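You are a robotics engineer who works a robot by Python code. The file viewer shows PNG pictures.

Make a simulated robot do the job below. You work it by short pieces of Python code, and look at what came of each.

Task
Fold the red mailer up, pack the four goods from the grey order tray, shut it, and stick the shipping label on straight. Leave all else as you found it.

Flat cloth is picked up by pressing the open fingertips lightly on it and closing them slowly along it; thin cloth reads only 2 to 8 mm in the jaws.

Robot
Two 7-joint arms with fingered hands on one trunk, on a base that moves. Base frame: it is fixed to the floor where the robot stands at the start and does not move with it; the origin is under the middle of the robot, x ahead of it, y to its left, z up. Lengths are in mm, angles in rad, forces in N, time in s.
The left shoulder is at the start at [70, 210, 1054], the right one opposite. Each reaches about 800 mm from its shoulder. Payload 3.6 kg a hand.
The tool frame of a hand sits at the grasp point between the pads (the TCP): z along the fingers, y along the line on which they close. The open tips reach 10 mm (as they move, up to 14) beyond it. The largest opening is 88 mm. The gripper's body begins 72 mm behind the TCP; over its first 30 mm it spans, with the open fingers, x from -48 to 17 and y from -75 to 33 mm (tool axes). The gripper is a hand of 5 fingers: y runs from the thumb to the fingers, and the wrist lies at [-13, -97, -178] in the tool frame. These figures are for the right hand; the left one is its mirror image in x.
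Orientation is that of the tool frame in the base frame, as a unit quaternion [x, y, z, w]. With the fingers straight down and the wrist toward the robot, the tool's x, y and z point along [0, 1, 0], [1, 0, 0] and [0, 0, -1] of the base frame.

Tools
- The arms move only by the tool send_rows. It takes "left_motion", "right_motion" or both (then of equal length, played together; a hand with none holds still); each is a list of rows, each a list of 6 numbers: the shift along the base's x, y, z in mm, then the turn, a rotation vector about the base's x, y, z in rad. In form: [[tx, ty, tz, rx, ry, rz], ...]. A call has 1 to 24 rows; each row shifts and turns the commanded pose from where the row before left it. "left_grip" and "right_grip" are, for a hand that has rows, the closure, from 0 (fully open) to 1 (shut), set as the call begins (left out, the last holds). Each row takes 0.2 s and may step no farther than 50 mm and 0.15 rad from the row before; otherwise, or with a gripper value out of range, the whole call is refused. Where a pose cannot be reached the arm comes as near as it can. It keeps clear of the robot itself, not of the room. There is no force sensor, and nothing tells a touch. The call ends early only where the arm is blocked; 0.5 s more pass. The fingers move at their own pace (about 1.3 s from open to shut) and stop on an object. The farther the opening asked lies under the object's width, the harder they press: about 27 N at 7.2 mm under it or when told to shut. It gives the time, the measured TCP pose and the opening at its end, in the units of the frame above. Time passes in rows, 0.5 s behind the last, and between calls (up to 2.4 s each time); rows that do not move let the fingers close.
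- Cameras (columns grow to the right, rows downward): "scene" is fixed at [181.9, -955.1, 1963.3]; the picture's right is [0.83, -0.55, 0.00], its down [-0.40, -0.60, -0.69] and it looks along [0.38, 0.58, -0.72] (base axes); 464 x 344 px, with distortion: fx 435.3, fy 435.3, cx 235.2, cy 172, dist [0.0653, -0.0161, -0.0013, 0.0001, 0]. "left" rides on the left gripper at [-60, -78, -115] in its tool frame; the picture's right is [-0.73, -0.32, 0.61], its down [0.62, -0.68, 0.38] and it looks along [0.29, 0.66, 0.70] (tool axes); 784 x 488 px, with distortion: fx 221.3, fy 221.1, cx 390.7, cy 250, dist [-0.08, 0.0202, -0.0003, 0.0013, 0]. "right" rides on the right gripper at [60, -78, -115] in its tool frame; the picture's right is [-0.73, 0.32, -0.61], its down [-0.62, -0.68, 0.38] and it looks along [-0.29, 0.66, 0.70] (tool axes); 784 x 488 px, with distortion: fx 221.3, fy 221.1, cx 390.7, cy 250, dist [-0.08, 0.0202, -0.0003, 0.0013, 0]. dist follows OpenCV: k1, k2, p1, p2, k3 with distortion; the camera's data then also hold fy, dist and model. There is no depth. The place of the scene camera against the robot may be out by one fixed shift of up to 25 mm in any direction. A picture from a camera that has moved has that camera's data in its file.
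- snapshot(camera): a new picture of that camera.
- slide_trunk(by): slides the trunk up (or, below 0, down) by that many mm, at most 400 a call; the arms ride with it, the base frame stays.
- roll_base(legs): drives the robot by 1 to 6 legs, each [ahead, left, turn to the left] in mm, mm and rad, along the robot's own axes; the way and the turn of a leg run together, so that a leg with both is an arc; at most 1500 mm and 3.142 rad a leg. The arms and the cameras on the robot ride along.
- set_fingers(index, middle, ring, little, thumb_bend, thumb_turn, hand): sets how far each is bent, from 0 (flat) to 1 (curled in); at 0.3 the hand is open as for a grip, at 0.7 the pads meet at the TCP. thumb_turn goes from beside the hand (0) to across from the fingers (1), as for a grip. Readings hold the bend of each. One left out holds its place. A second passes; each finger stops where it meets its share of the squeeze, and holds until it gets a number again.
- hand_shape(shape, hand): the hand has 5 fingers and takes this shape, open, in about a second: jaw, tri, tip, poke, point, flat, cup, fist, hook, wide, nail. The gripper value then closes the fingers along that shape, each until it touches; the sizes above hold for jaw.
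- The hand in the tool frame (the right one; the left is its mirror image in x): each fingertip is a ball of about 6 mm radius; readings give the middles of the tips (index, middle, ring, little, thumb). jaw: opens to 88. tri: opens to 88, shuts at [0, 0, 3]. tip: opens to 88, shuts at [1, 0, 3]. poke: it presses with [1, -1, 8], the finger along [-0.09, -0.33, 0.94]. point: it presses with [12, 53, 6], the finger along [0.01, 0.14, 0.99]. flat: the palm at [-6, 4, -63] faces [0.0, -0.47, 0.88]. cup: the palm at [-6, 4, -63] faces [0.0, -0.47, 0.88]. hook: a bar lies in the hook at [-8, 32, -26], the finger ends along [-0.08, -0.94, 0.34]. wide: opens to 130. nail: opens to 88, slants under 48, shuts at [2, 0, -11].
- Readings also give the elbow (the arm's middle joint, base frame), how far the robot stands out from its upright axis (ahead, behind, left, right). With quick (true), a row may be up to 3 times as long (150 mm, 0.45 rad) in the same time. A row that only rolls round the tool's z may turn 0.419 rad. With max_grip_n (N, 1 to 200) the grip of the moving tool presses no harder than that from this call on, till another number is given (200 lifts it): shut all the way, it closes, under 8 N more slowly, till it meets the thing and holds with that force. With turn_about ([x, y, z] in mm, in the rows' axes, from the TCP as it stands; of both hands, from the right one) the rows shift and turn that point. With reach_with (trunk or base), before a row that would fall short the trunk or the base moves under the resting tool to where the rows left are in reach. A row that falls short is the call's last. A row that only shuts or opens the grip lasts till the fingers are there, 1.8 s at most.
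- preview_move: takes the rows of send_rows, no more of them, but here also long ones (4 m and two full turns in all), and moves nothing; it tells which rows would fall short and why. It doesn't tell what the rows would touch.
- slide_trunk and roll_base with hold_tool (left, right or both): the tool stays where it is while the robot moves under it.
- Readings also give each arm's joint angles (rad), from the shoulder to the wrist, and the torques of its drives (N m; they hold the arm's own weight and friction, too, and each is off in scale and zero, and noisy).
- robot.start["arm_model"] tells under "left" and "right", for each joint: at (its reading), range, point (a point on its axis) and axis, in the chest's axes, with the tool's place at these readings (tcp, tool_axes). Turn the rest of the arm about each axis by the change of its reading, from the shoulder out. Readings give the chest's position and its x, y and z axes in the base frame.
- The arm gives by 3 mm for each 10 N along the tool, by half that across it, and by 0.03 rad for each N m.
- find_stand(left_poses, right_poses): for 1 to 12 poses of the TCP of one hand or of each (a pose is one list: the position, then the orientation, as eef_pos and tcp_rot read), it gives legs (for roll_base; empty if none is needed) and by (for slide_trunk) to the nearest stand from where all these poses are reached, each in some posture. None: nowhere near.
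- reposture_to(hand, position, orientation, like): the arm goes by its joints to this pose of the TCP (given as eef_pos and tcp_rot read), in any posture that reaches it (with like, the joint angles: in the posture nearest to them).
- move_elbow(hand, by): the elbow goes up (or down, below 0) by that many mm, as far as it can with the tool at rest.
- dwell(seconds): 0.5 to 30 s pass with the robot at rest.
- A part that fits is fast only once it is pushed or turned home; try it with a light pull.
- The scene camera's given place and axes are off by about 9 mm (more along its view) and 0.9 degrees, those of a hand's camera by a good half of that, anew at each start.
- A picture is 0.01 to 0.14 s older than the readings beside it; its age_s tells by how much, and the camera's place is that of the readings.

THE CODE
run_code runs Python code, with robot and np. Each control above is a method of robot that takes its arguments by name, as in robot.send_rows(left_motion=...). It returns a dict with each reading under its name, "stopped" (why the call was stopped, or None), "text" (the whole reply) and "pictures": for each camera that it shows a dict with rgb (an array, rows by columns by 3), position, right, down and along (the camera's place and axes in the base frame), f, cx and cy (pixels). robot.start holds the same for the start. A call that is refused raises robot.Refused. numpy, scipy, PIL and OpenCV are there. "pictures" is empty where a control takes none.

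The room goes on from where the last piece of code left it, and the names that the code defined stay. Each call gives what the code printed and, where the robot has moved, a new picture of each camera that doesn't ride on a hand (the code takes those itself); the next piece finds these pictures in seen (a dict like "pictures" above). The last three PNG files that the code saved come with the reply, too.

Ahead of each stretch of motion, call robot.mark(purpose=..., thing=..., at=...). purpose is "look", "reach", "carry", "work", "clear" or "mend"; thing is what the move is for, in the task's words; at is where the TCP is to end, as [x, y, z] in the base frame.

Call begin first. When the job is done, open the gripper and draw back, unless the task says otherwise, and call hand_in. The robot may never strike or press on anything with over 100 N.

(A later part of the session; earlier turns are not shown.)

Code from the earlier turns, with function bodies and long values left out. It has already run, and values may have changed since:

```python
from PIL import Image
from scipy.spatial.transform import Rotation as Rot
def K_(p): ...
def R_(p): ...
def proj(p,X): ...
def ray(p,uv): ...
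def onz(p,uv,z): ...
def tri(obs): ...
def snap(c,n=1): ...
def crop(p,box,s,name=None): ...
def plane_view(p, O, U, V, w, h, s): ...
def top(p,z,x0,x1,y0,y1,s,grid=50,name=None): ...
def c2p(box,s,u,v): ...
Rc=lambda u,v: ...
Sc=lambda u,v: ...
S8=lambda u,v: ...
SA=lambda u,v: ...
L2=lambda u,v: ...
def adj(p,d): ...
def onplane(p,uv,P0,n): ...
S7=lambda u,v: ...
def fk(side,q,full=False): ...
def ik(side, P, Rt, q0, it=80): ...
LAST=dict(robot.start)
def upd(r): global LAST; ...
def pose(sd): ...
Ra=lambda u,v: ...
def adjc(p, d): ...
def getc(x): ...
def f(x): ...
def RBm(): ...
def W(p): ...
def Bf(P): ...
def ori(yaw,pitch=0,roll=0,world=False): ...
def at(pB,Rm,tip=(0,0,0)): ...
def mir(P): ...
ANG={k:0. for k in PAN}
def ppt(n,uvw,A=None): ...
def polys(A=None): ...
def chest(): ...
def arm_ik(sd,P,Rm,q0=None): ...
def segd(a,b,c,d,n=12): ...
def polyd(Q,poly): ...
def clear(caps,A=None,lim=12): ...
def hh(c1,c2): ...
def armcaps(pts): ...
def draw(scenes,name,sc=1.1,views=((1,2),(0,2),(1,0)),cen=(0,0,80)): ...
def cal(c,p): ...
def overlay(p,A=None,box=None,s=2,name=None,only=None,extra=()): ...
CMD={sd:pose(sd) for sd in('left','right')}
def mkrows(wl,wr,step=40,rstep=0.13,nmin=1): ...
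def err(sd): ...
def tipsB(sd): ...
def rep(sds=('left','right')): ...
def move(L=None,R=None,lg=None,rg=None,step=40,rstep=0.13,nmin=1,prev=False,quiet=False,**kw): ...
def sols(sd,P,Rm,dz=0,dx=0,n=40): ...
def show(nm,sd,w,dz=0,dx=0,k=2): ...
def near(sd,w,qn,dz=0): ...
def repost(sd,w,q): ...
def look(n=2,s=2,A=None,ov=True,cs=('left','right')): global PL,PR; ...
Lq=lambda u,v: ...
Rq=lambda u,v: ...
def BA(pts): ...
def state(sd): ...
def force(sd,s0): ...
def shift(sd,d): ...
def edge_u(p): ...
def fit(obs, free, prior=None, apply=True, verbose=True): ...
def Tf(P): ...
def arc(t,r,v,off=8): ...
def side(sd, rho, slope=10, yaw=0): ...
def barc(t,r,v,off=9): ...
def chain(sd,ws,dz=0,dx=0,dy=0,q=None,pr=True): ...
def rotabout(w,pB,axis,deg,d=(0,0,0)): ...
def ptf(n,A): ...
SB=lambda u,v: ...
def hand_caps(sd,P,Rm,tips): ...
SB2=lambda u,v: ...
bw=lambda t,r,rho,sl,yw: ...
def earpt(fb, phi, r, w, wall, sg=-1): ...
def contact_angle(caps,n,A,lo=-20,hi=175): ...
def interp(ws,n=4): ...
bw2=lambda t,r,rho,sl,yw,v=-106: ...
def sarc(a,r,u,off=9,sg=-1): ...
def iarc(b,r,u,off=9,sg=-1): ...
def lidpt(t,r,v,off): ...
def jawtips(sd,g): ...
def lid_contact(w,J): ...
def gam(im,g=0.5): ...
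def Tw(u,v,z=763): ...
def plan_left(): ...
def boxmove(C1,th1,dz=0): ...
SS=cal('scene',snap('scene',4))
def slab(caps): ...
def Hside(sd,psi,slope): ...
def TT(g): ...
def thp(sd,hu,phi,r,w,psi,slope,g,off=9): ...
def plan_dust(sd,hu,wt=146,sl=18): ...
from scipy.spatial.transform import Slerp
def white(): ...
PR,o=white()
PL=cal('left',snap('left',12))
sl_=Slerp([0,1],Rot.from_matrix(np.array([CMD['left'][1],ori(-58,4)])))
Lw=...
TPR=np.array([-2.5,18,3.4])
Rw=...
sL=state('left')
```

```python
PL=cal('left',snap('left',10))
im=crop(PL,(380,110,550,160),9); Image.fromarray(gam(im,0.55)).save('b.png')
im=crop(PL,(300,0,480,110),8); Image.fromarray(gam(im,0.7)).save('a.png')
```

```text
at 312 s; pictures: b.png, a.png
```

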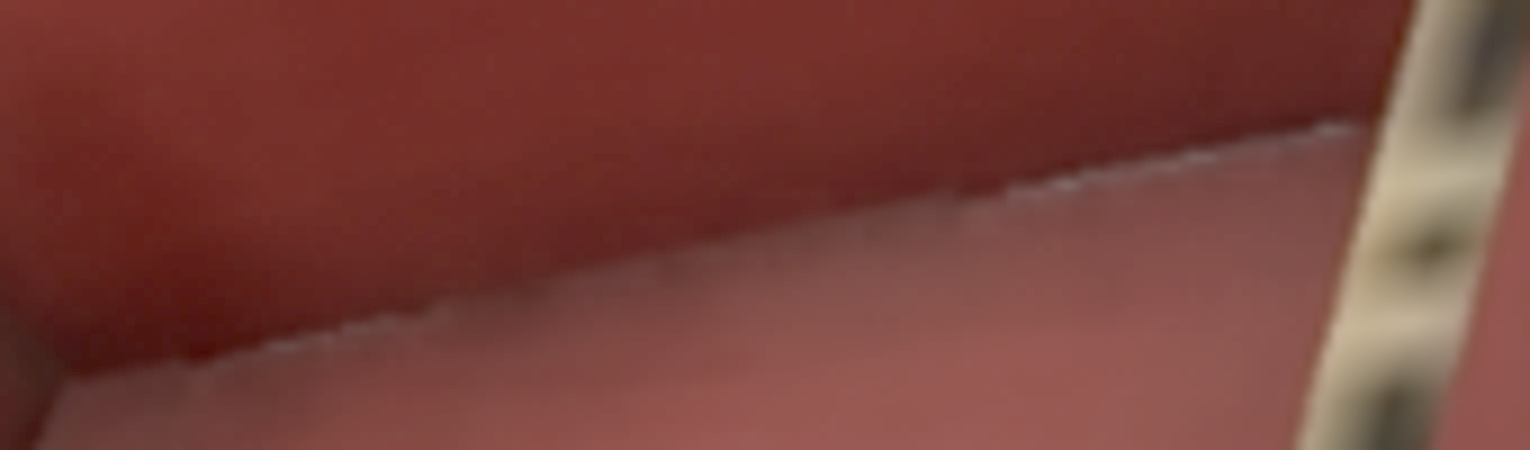

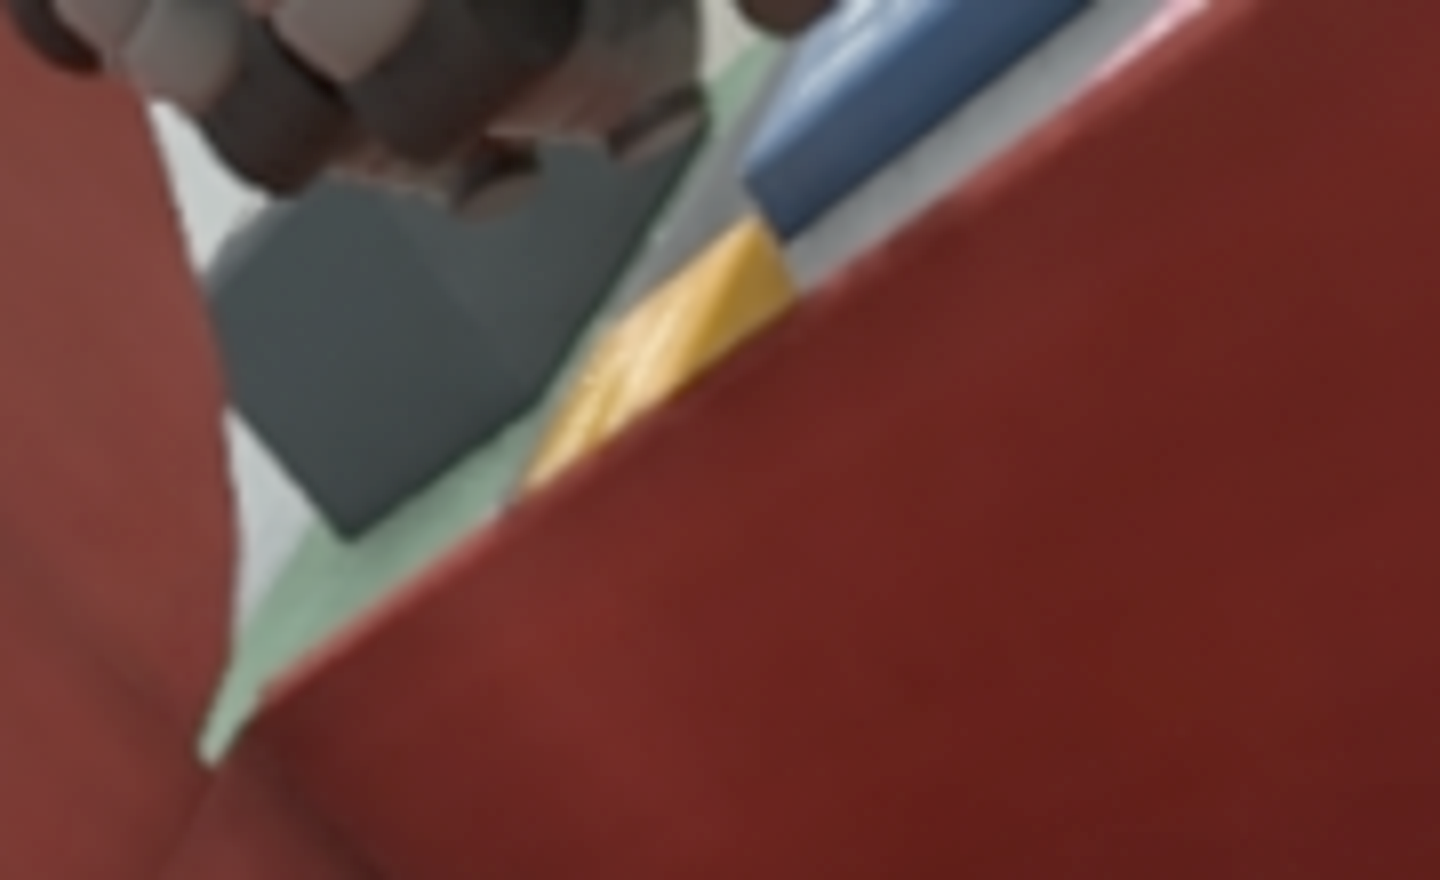

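```python
robot.mark(purpose='work',thing='right side wall of the red mailer',at=W((-3,-140,84)).round().tolist())
sR=state('right')
move(R=[at((-2,-122,70),ori(88,0),TPR)],L=[shift('left',(0,0,-3))],step=6)
print(force('right',sR),tipsB('right'),force('left',sL))
PL=cal('left',snap('left',10))
im=crop(PL,(380,110,550,160),9); Image.fromarray(gam(im,0.55)).save('b.png')
im=crop(PL,(300,0,480,110),8); Image.fromarray(gam(im,0.7)).save('a.png')
```

```text
left B [-7.5 19.6 10.2] err [-1.5 -2.4 13.2] [-0.3  0.  -0.2] open 23.6 q [0.293, 0.464, -1.061, 1.986, 0.145, -1.148, 0.588]
right B [  -4.5 -136.4   86.5] err [ 0.6  3.5 13.1] [ 1.1 -0.2 -0.2] open 25.3 q [0.592, 0.972, -0.958, 1.943, 1.541, -1.072, -0.935]
(array([-2.2,  3.4, 30.2]), array([  2.4,   1.9, -16.9])) [[  -9.1 -120.4   84.5]
 [   5.4 -119.2   84.8]
 [  18.7 -117.7   87. ]
 [  31.8 -117.6   96.9]
 [  -5.7 -154.8   83.3]] (array([-5.7,  5.2, 26. ]), array([  3. ,  -1. , -24.4]))
at 314 s; pictures: scene, b.png, a.png
```

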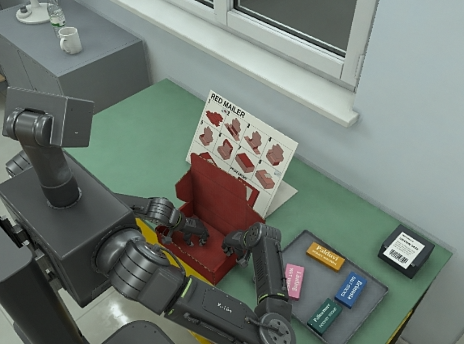

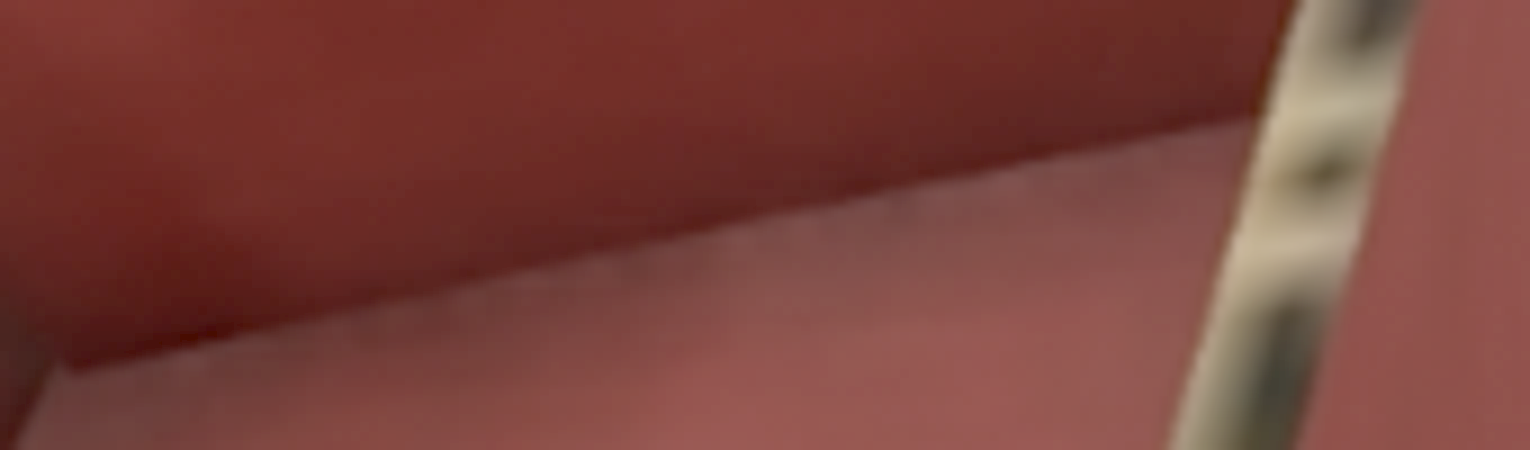

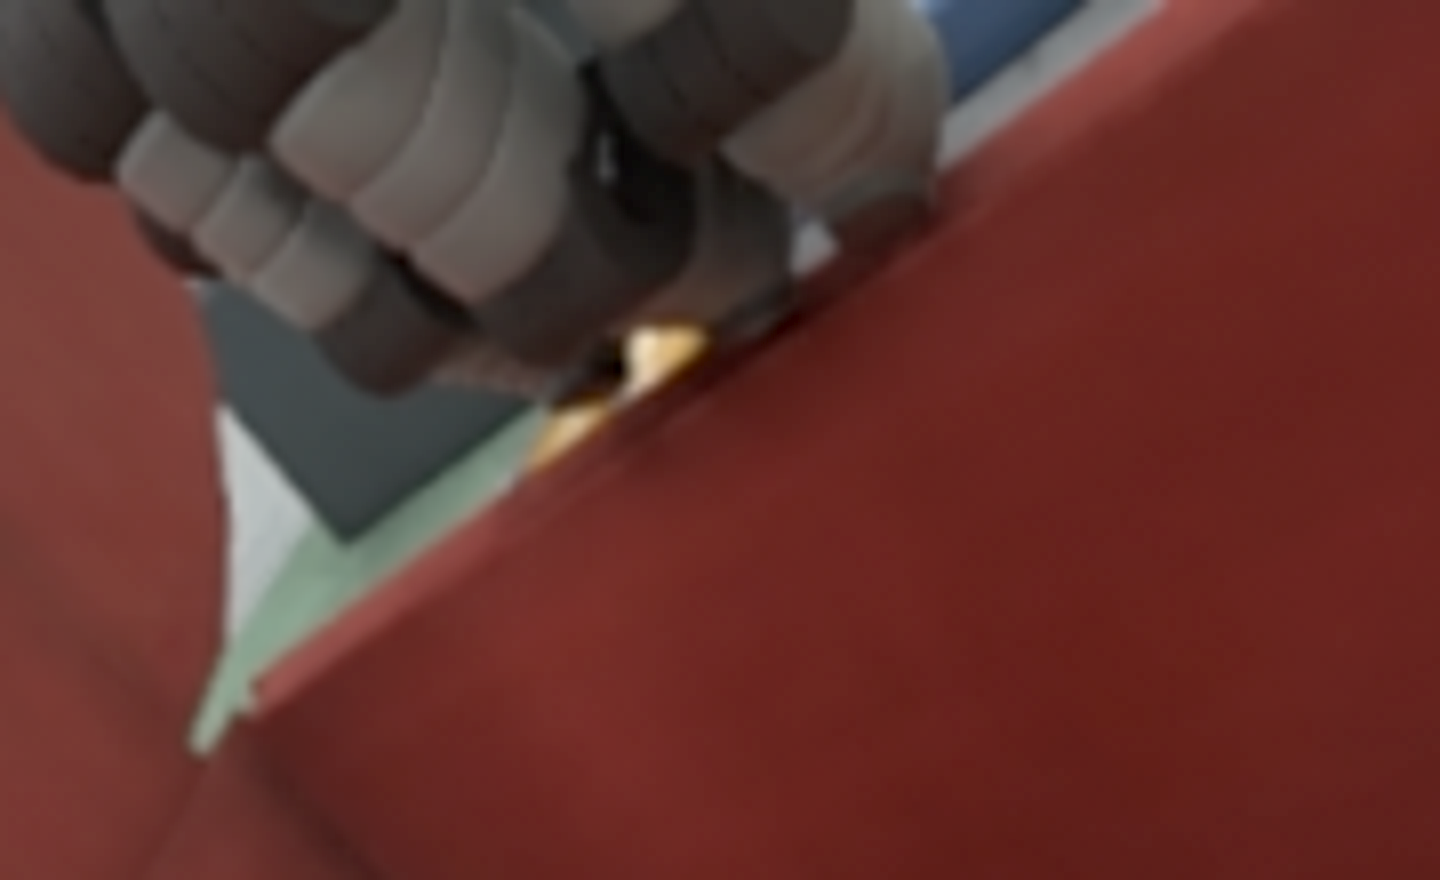

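```python
hu=ppt('duR',(228,-114))[0][0]; print(hu)
A_,S_,Q_=plan_dust('right',hu)
A3=dict(ANG); A3['lid']=17
print(clear(hand_caps('left',*pose('left'),LAST['left_fingertips']),A3,lim=25))
U0=[at((-2,-124,100),ori(86,2),TPR),at((0,-165,118),ori(76,16))]
sl_=Slerp([0,1],Rot.from_matrix(np.array([U0[1][1],A_[0][1]])))
U=U0+[(W((24,-212,134)),sl_(0.38).as_matrix()),(W((80,-232,144)),sl_(0.74).as_matrix())]
bad=False
for w in interp(U+A_,3):
    c=clear(hand_caps('right',*w,jawtips('right',.3)),lim=6)
    if c: print(Bf(w[0]).round(),c)
out=chain('right',U+A_+S_+[q for q,g in Q_],pr=False); print([round(float(o[3]),2) for o in out],max(o[1] for o in out))
robot.mark(purpose='reach',thing='right dust flap of the red mailer',at=A_[1][0].round().tolist())
move(R=U[:1],step=30,quiet=True)
move(R=U[1:]+A_,rg=0.3,step=32)
print(tipsB('right'))
look(4,2,cs=('right',))
im=crop(PL,(380,110,550,160),9); Image.fromarray(gam(im,0.55)).save('b.png')
```

```text
85.72614289223738
{('t0', 'base'): 2, ('t1', 'base'): 2, ('t2', 'base'): 4, ('t3', 'base'): 14, ('t4', 'base'): 3, ('wrist', 'duL'): 22, ('t0', 'table'): 5, ('t1', 'table'): 5, ('t2', 'table'): 7, ('t3', 'table'): 17, ('t4', 'table'): 6}
[0.34, 0.56, 0.57, 0.42, 0.45, 0.39, 0.37, 0.38, 0.41, 0.45, 0.47, 0.5, 0.54] 0.02248278054338905
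right B [ 137.9 -176.2  145.8] err [-1.2 -1.9 -0.7] [ 0.1 -0.2 -0.2] open 63.2 q [0.503, 0.913, -0.81, 1.452, 2.487, -0.62, -0.253]
[[ 173.1 -169.3  149.3]
 [ 173.6 -174.1  136.9]
 [ 175.1 -182.6  125. ]
 [ 176.8 -196.2  115.5]
 [ 100.3 -175.1  144.7]]
at 319 s; pictures: scene, r.png, b.png
```

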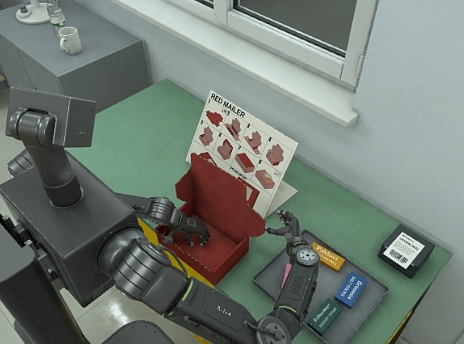

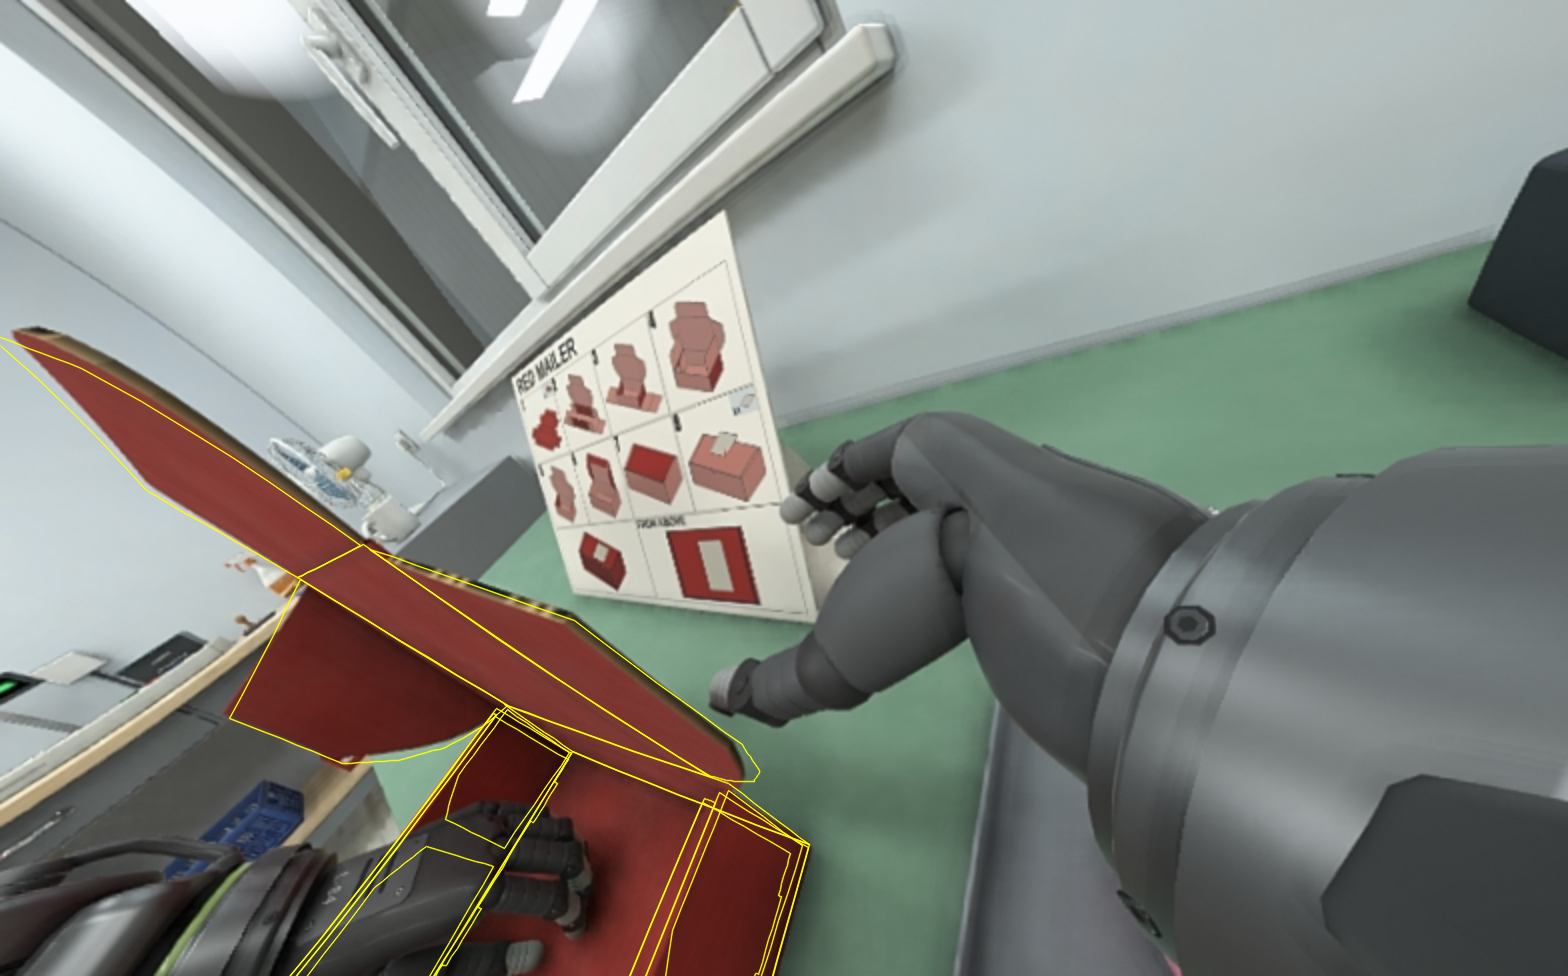

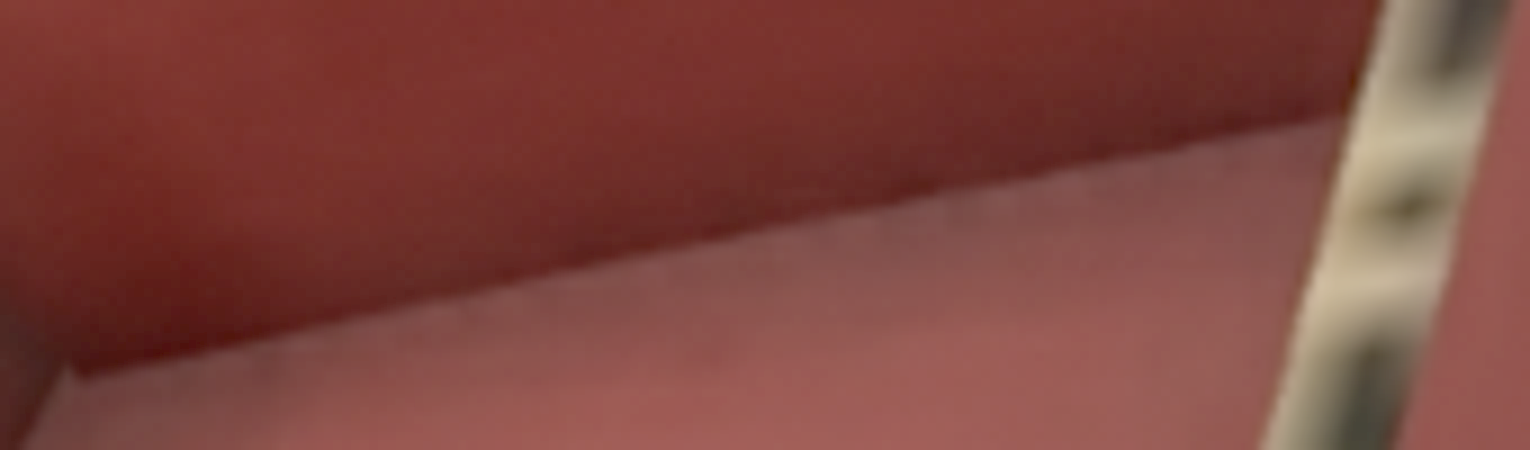

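```python
Pcard2=cal('right',snap('right',10))
A_,S_,Q_=plan_dust('right',hu+3)
dvv=RBm()@np.array([0,3.,0])
S_=[(w[0]+dvv,w[1]) for w in S_]; Q_=[((w[0]+dvv,w[1]),g) for w,g in Q_]
robot.mark(purpose='work',thing='right dust flap of the red mailer',at=Q_[-1][0][0].round().tolist())
move(R=S_,step=16)
print(tipsB('right')[[0,1,4]].tolist())
ANG['duR']=92; ANG['lid']=14
look(3,2)
```

```text
right B [  70.2 -105.2  148.7] err [ 2.1 -1.4  2.2] [ 0.2 -0.2  0.2] open 63.5 q [0.567, 0.864, -0.913, 1.508, 2.414, -0.89, -0.274]
[[99.7, -84.8, 152.3], [102.1, -89.0, 139.8], [32.0, -120.8, 149.2]]
at 322 s; pictures: scene, l.png, r.png
```

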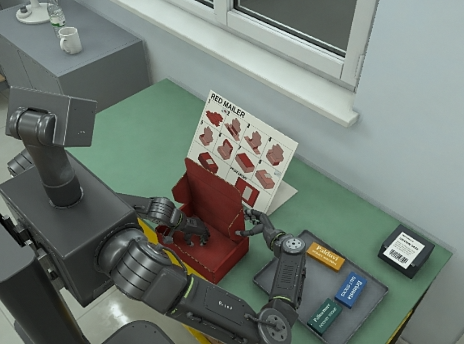

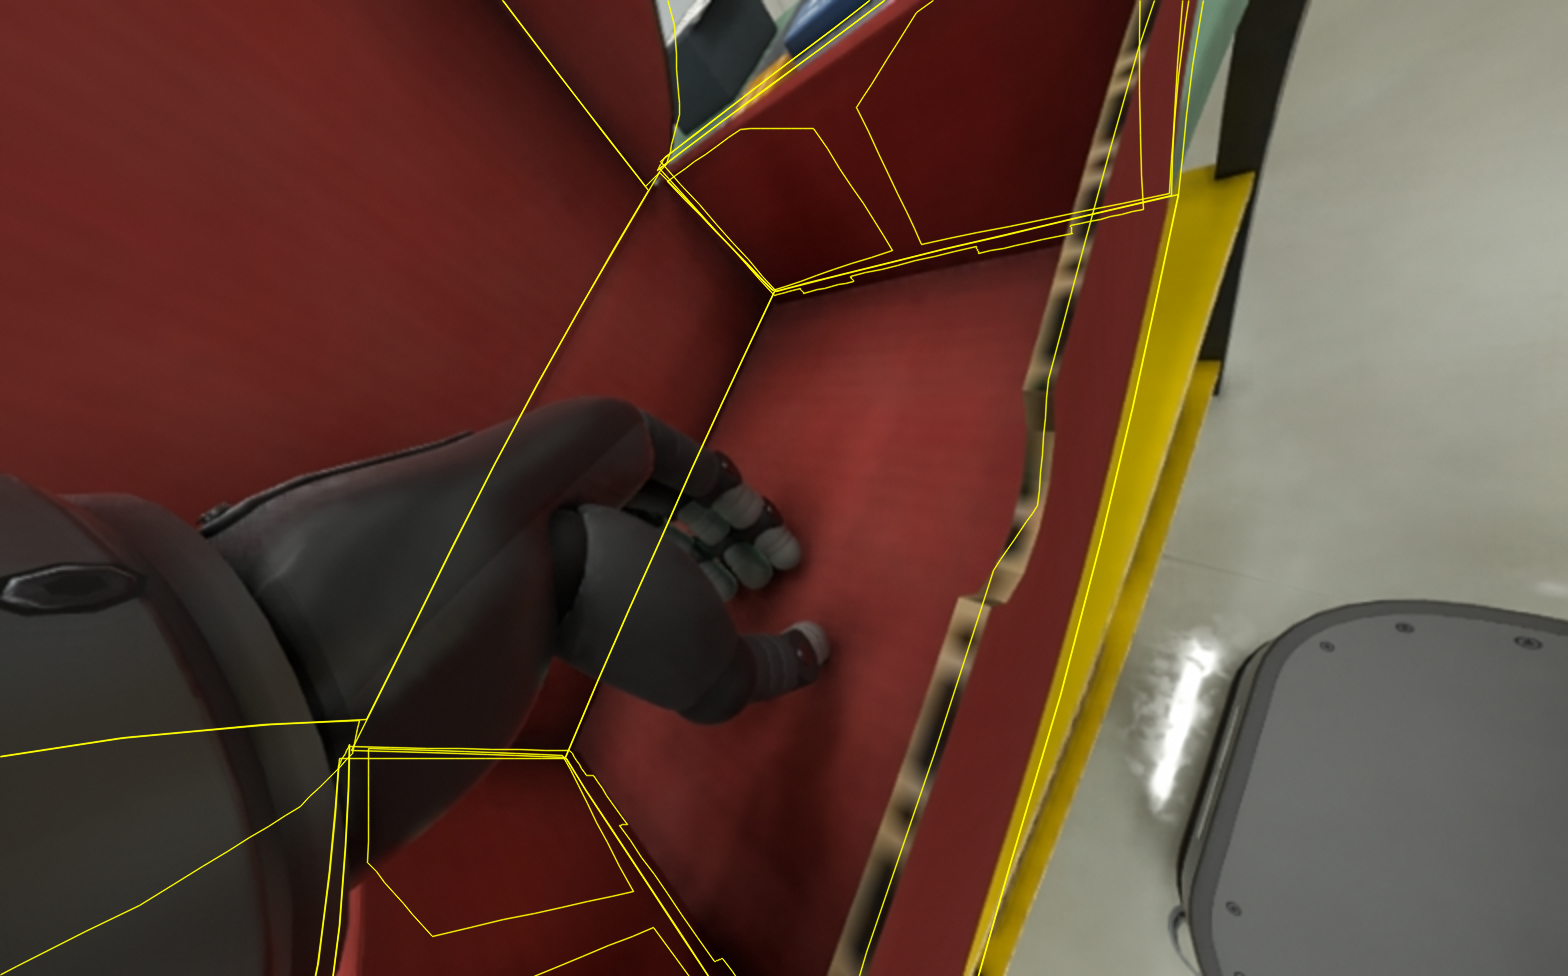

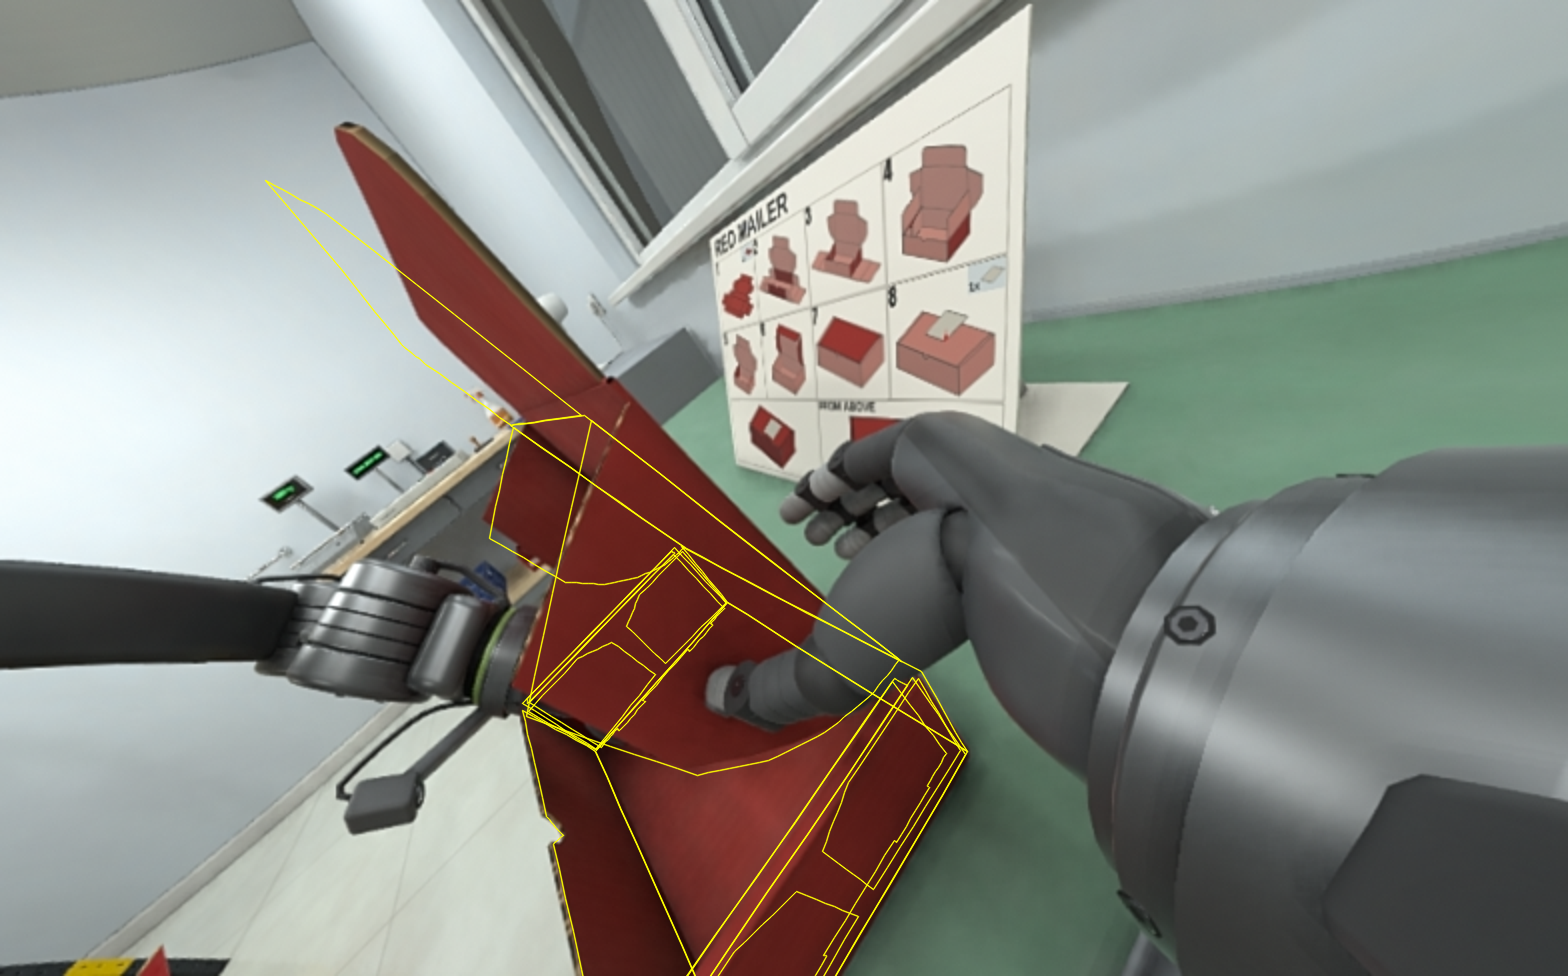

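```python
for w,g in Q_:
    move(R=[w],rg=g,step=10,nmin=2,quiet=True); print(tipsB('right')[[0,1,4]].tolist(),LAST['right_opening'])
ANG['duR']=163; ANG['lid']=0
PL=cal('left',snap('left',3)); overlay(PL,box=(100,0,400,130),s=5,name='a.png',only=['duR'])
robot.mark(purpose='clear',thing='right dust flap of the red mailer',at=W((70,-150,150)).round().tolist())
wo=at((42,-160,150),Hside('right',-16,24),TT(.3))
db=RBm()@np.array([4.,0,0])
move(R=[(w[0]+db,w[1]) for w in (Q_[1][0],Q_[0][0],S_[-1])]+[wo],rg=0.3,step=20)
ANG['duR']=90; ANG['lid']=2
look(3,2)
```

```text
[[97.5, -81.7, 153.3], [96.2, -86.5, 139.9], [40.0, -98.0, 148.8]] 48.3
[[94.5, -71.8, 152.1], [96.6, -76.2, 139.0], [50.5, -81.4, 148.3]] 34.8
[[95.5, -67.7, 151.9], [94.2, -71.1, 137.8], [75.3, -70.2, 148.1]] 14.1
right B [  79.7 -152.2  150.4] err [ 1.3 -1.  -0.3] [-0.1 -0.1  0.1] open 61.8 q [0.524, 0.997, -0.869, 1.597, 2.381, -0.747, -0.236]
at 329 s; pictures: scene, a.png, l.png, r.png
```

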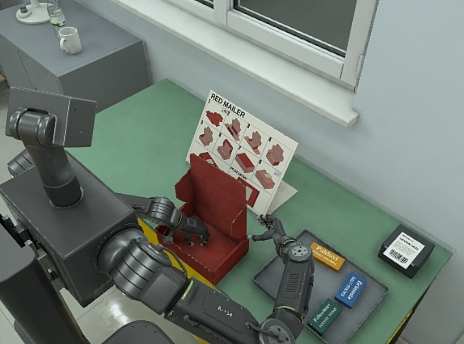

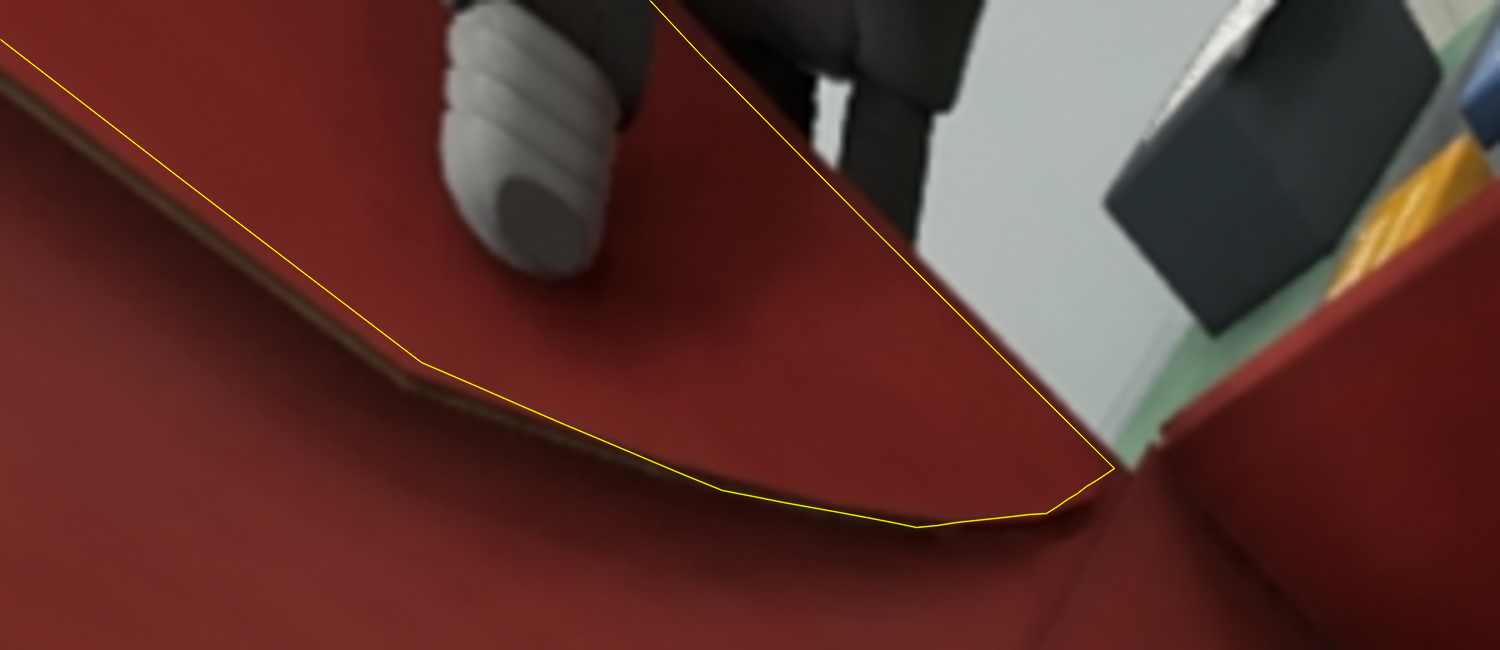

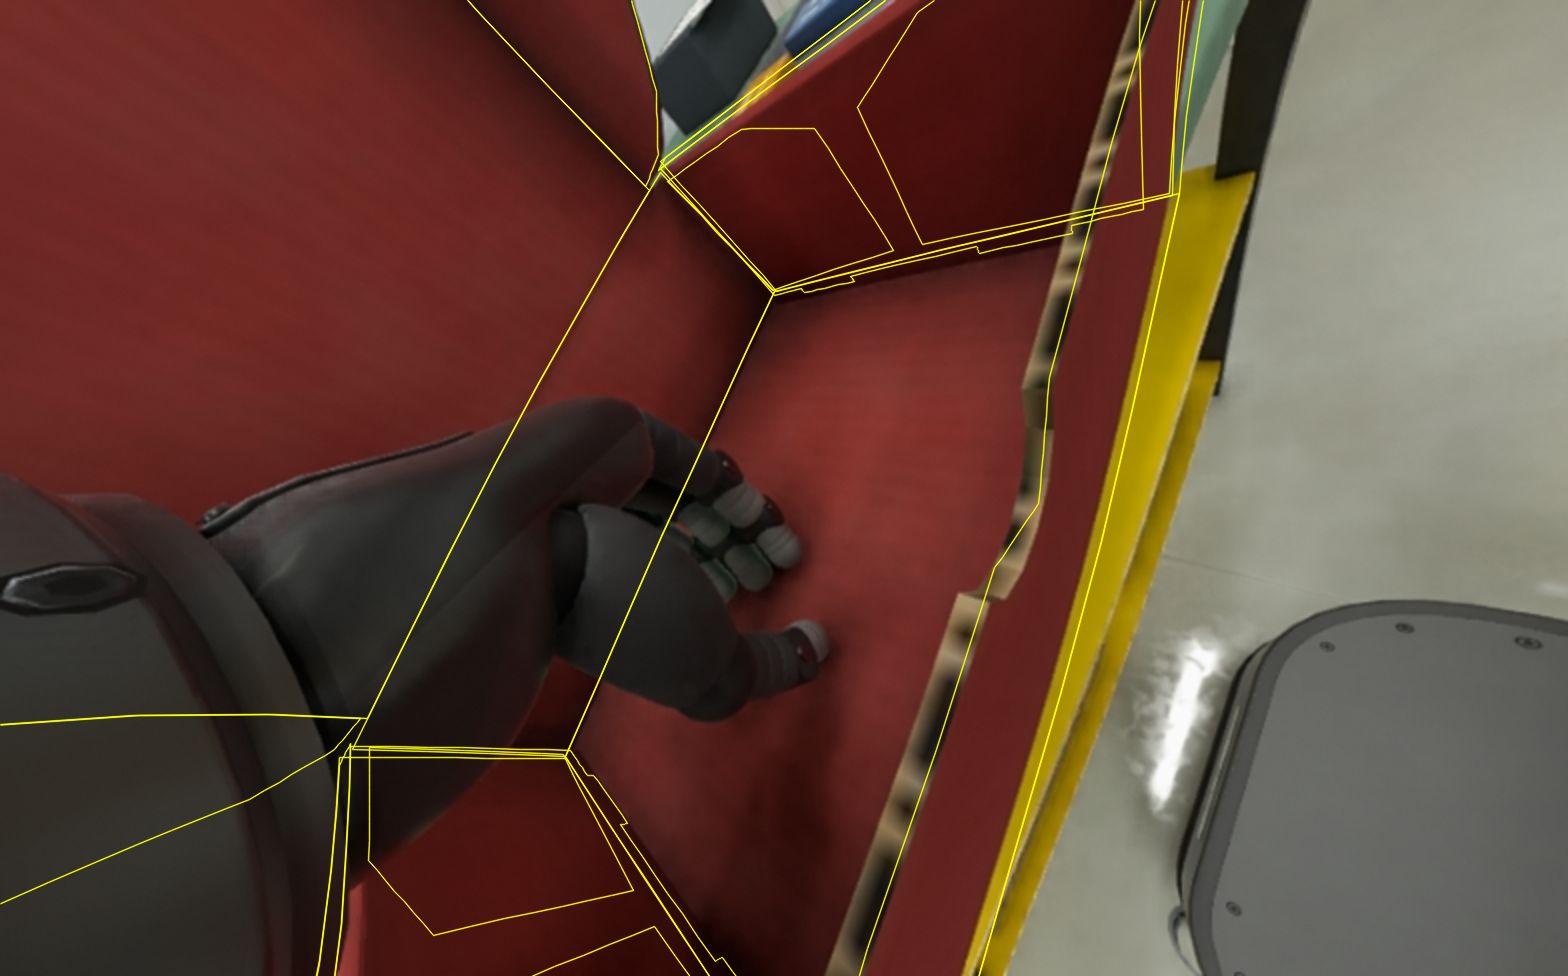

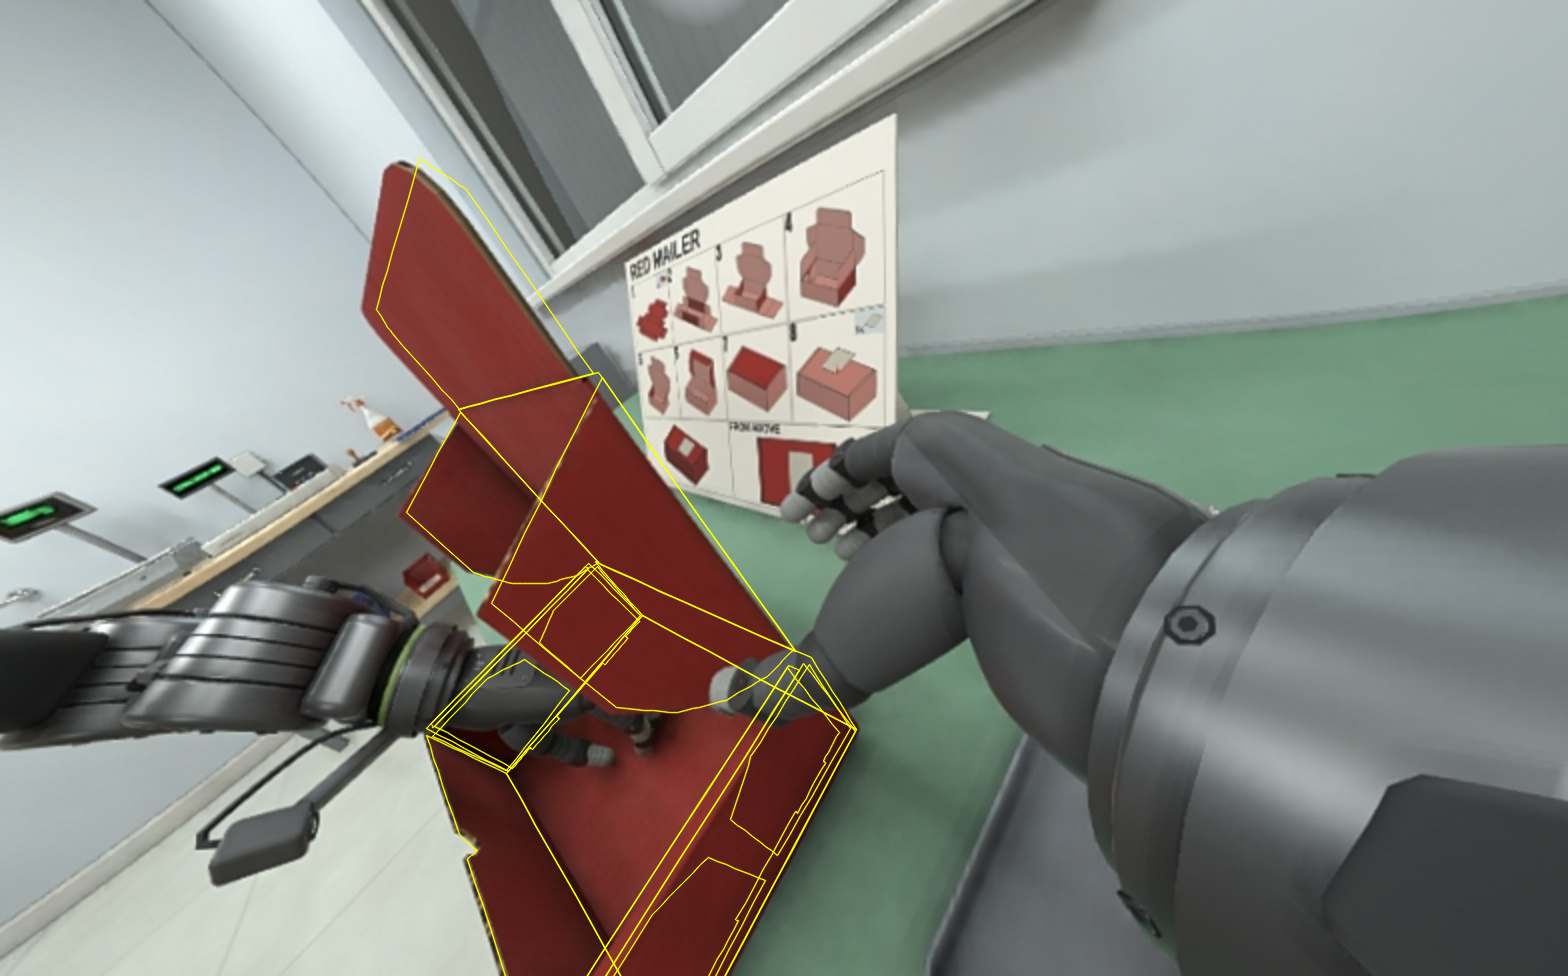

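```python
fit([(PR,L2(477,615),'duR',(288,-183,-3)),(PR,L2(612,712),'duR',(228,-184,-3)),(PR,L2(362,308),'tuck',(391,96)),(PR,L2(399,516),'duL',(288,183))],['lid','duR'])
print(SS['rgb'].shape)
crop(SS,(255,222,395,344),10,'a.png');
top(SS,788,580,960,-720,-300,3,name='b.png');
```

```text
{'lid': 3.9, 'duR': 95.5} res [2.8 0.6 3.6 2.3]
(344, 464, 3)
at 329 s; pictures: a.png, b.png
```

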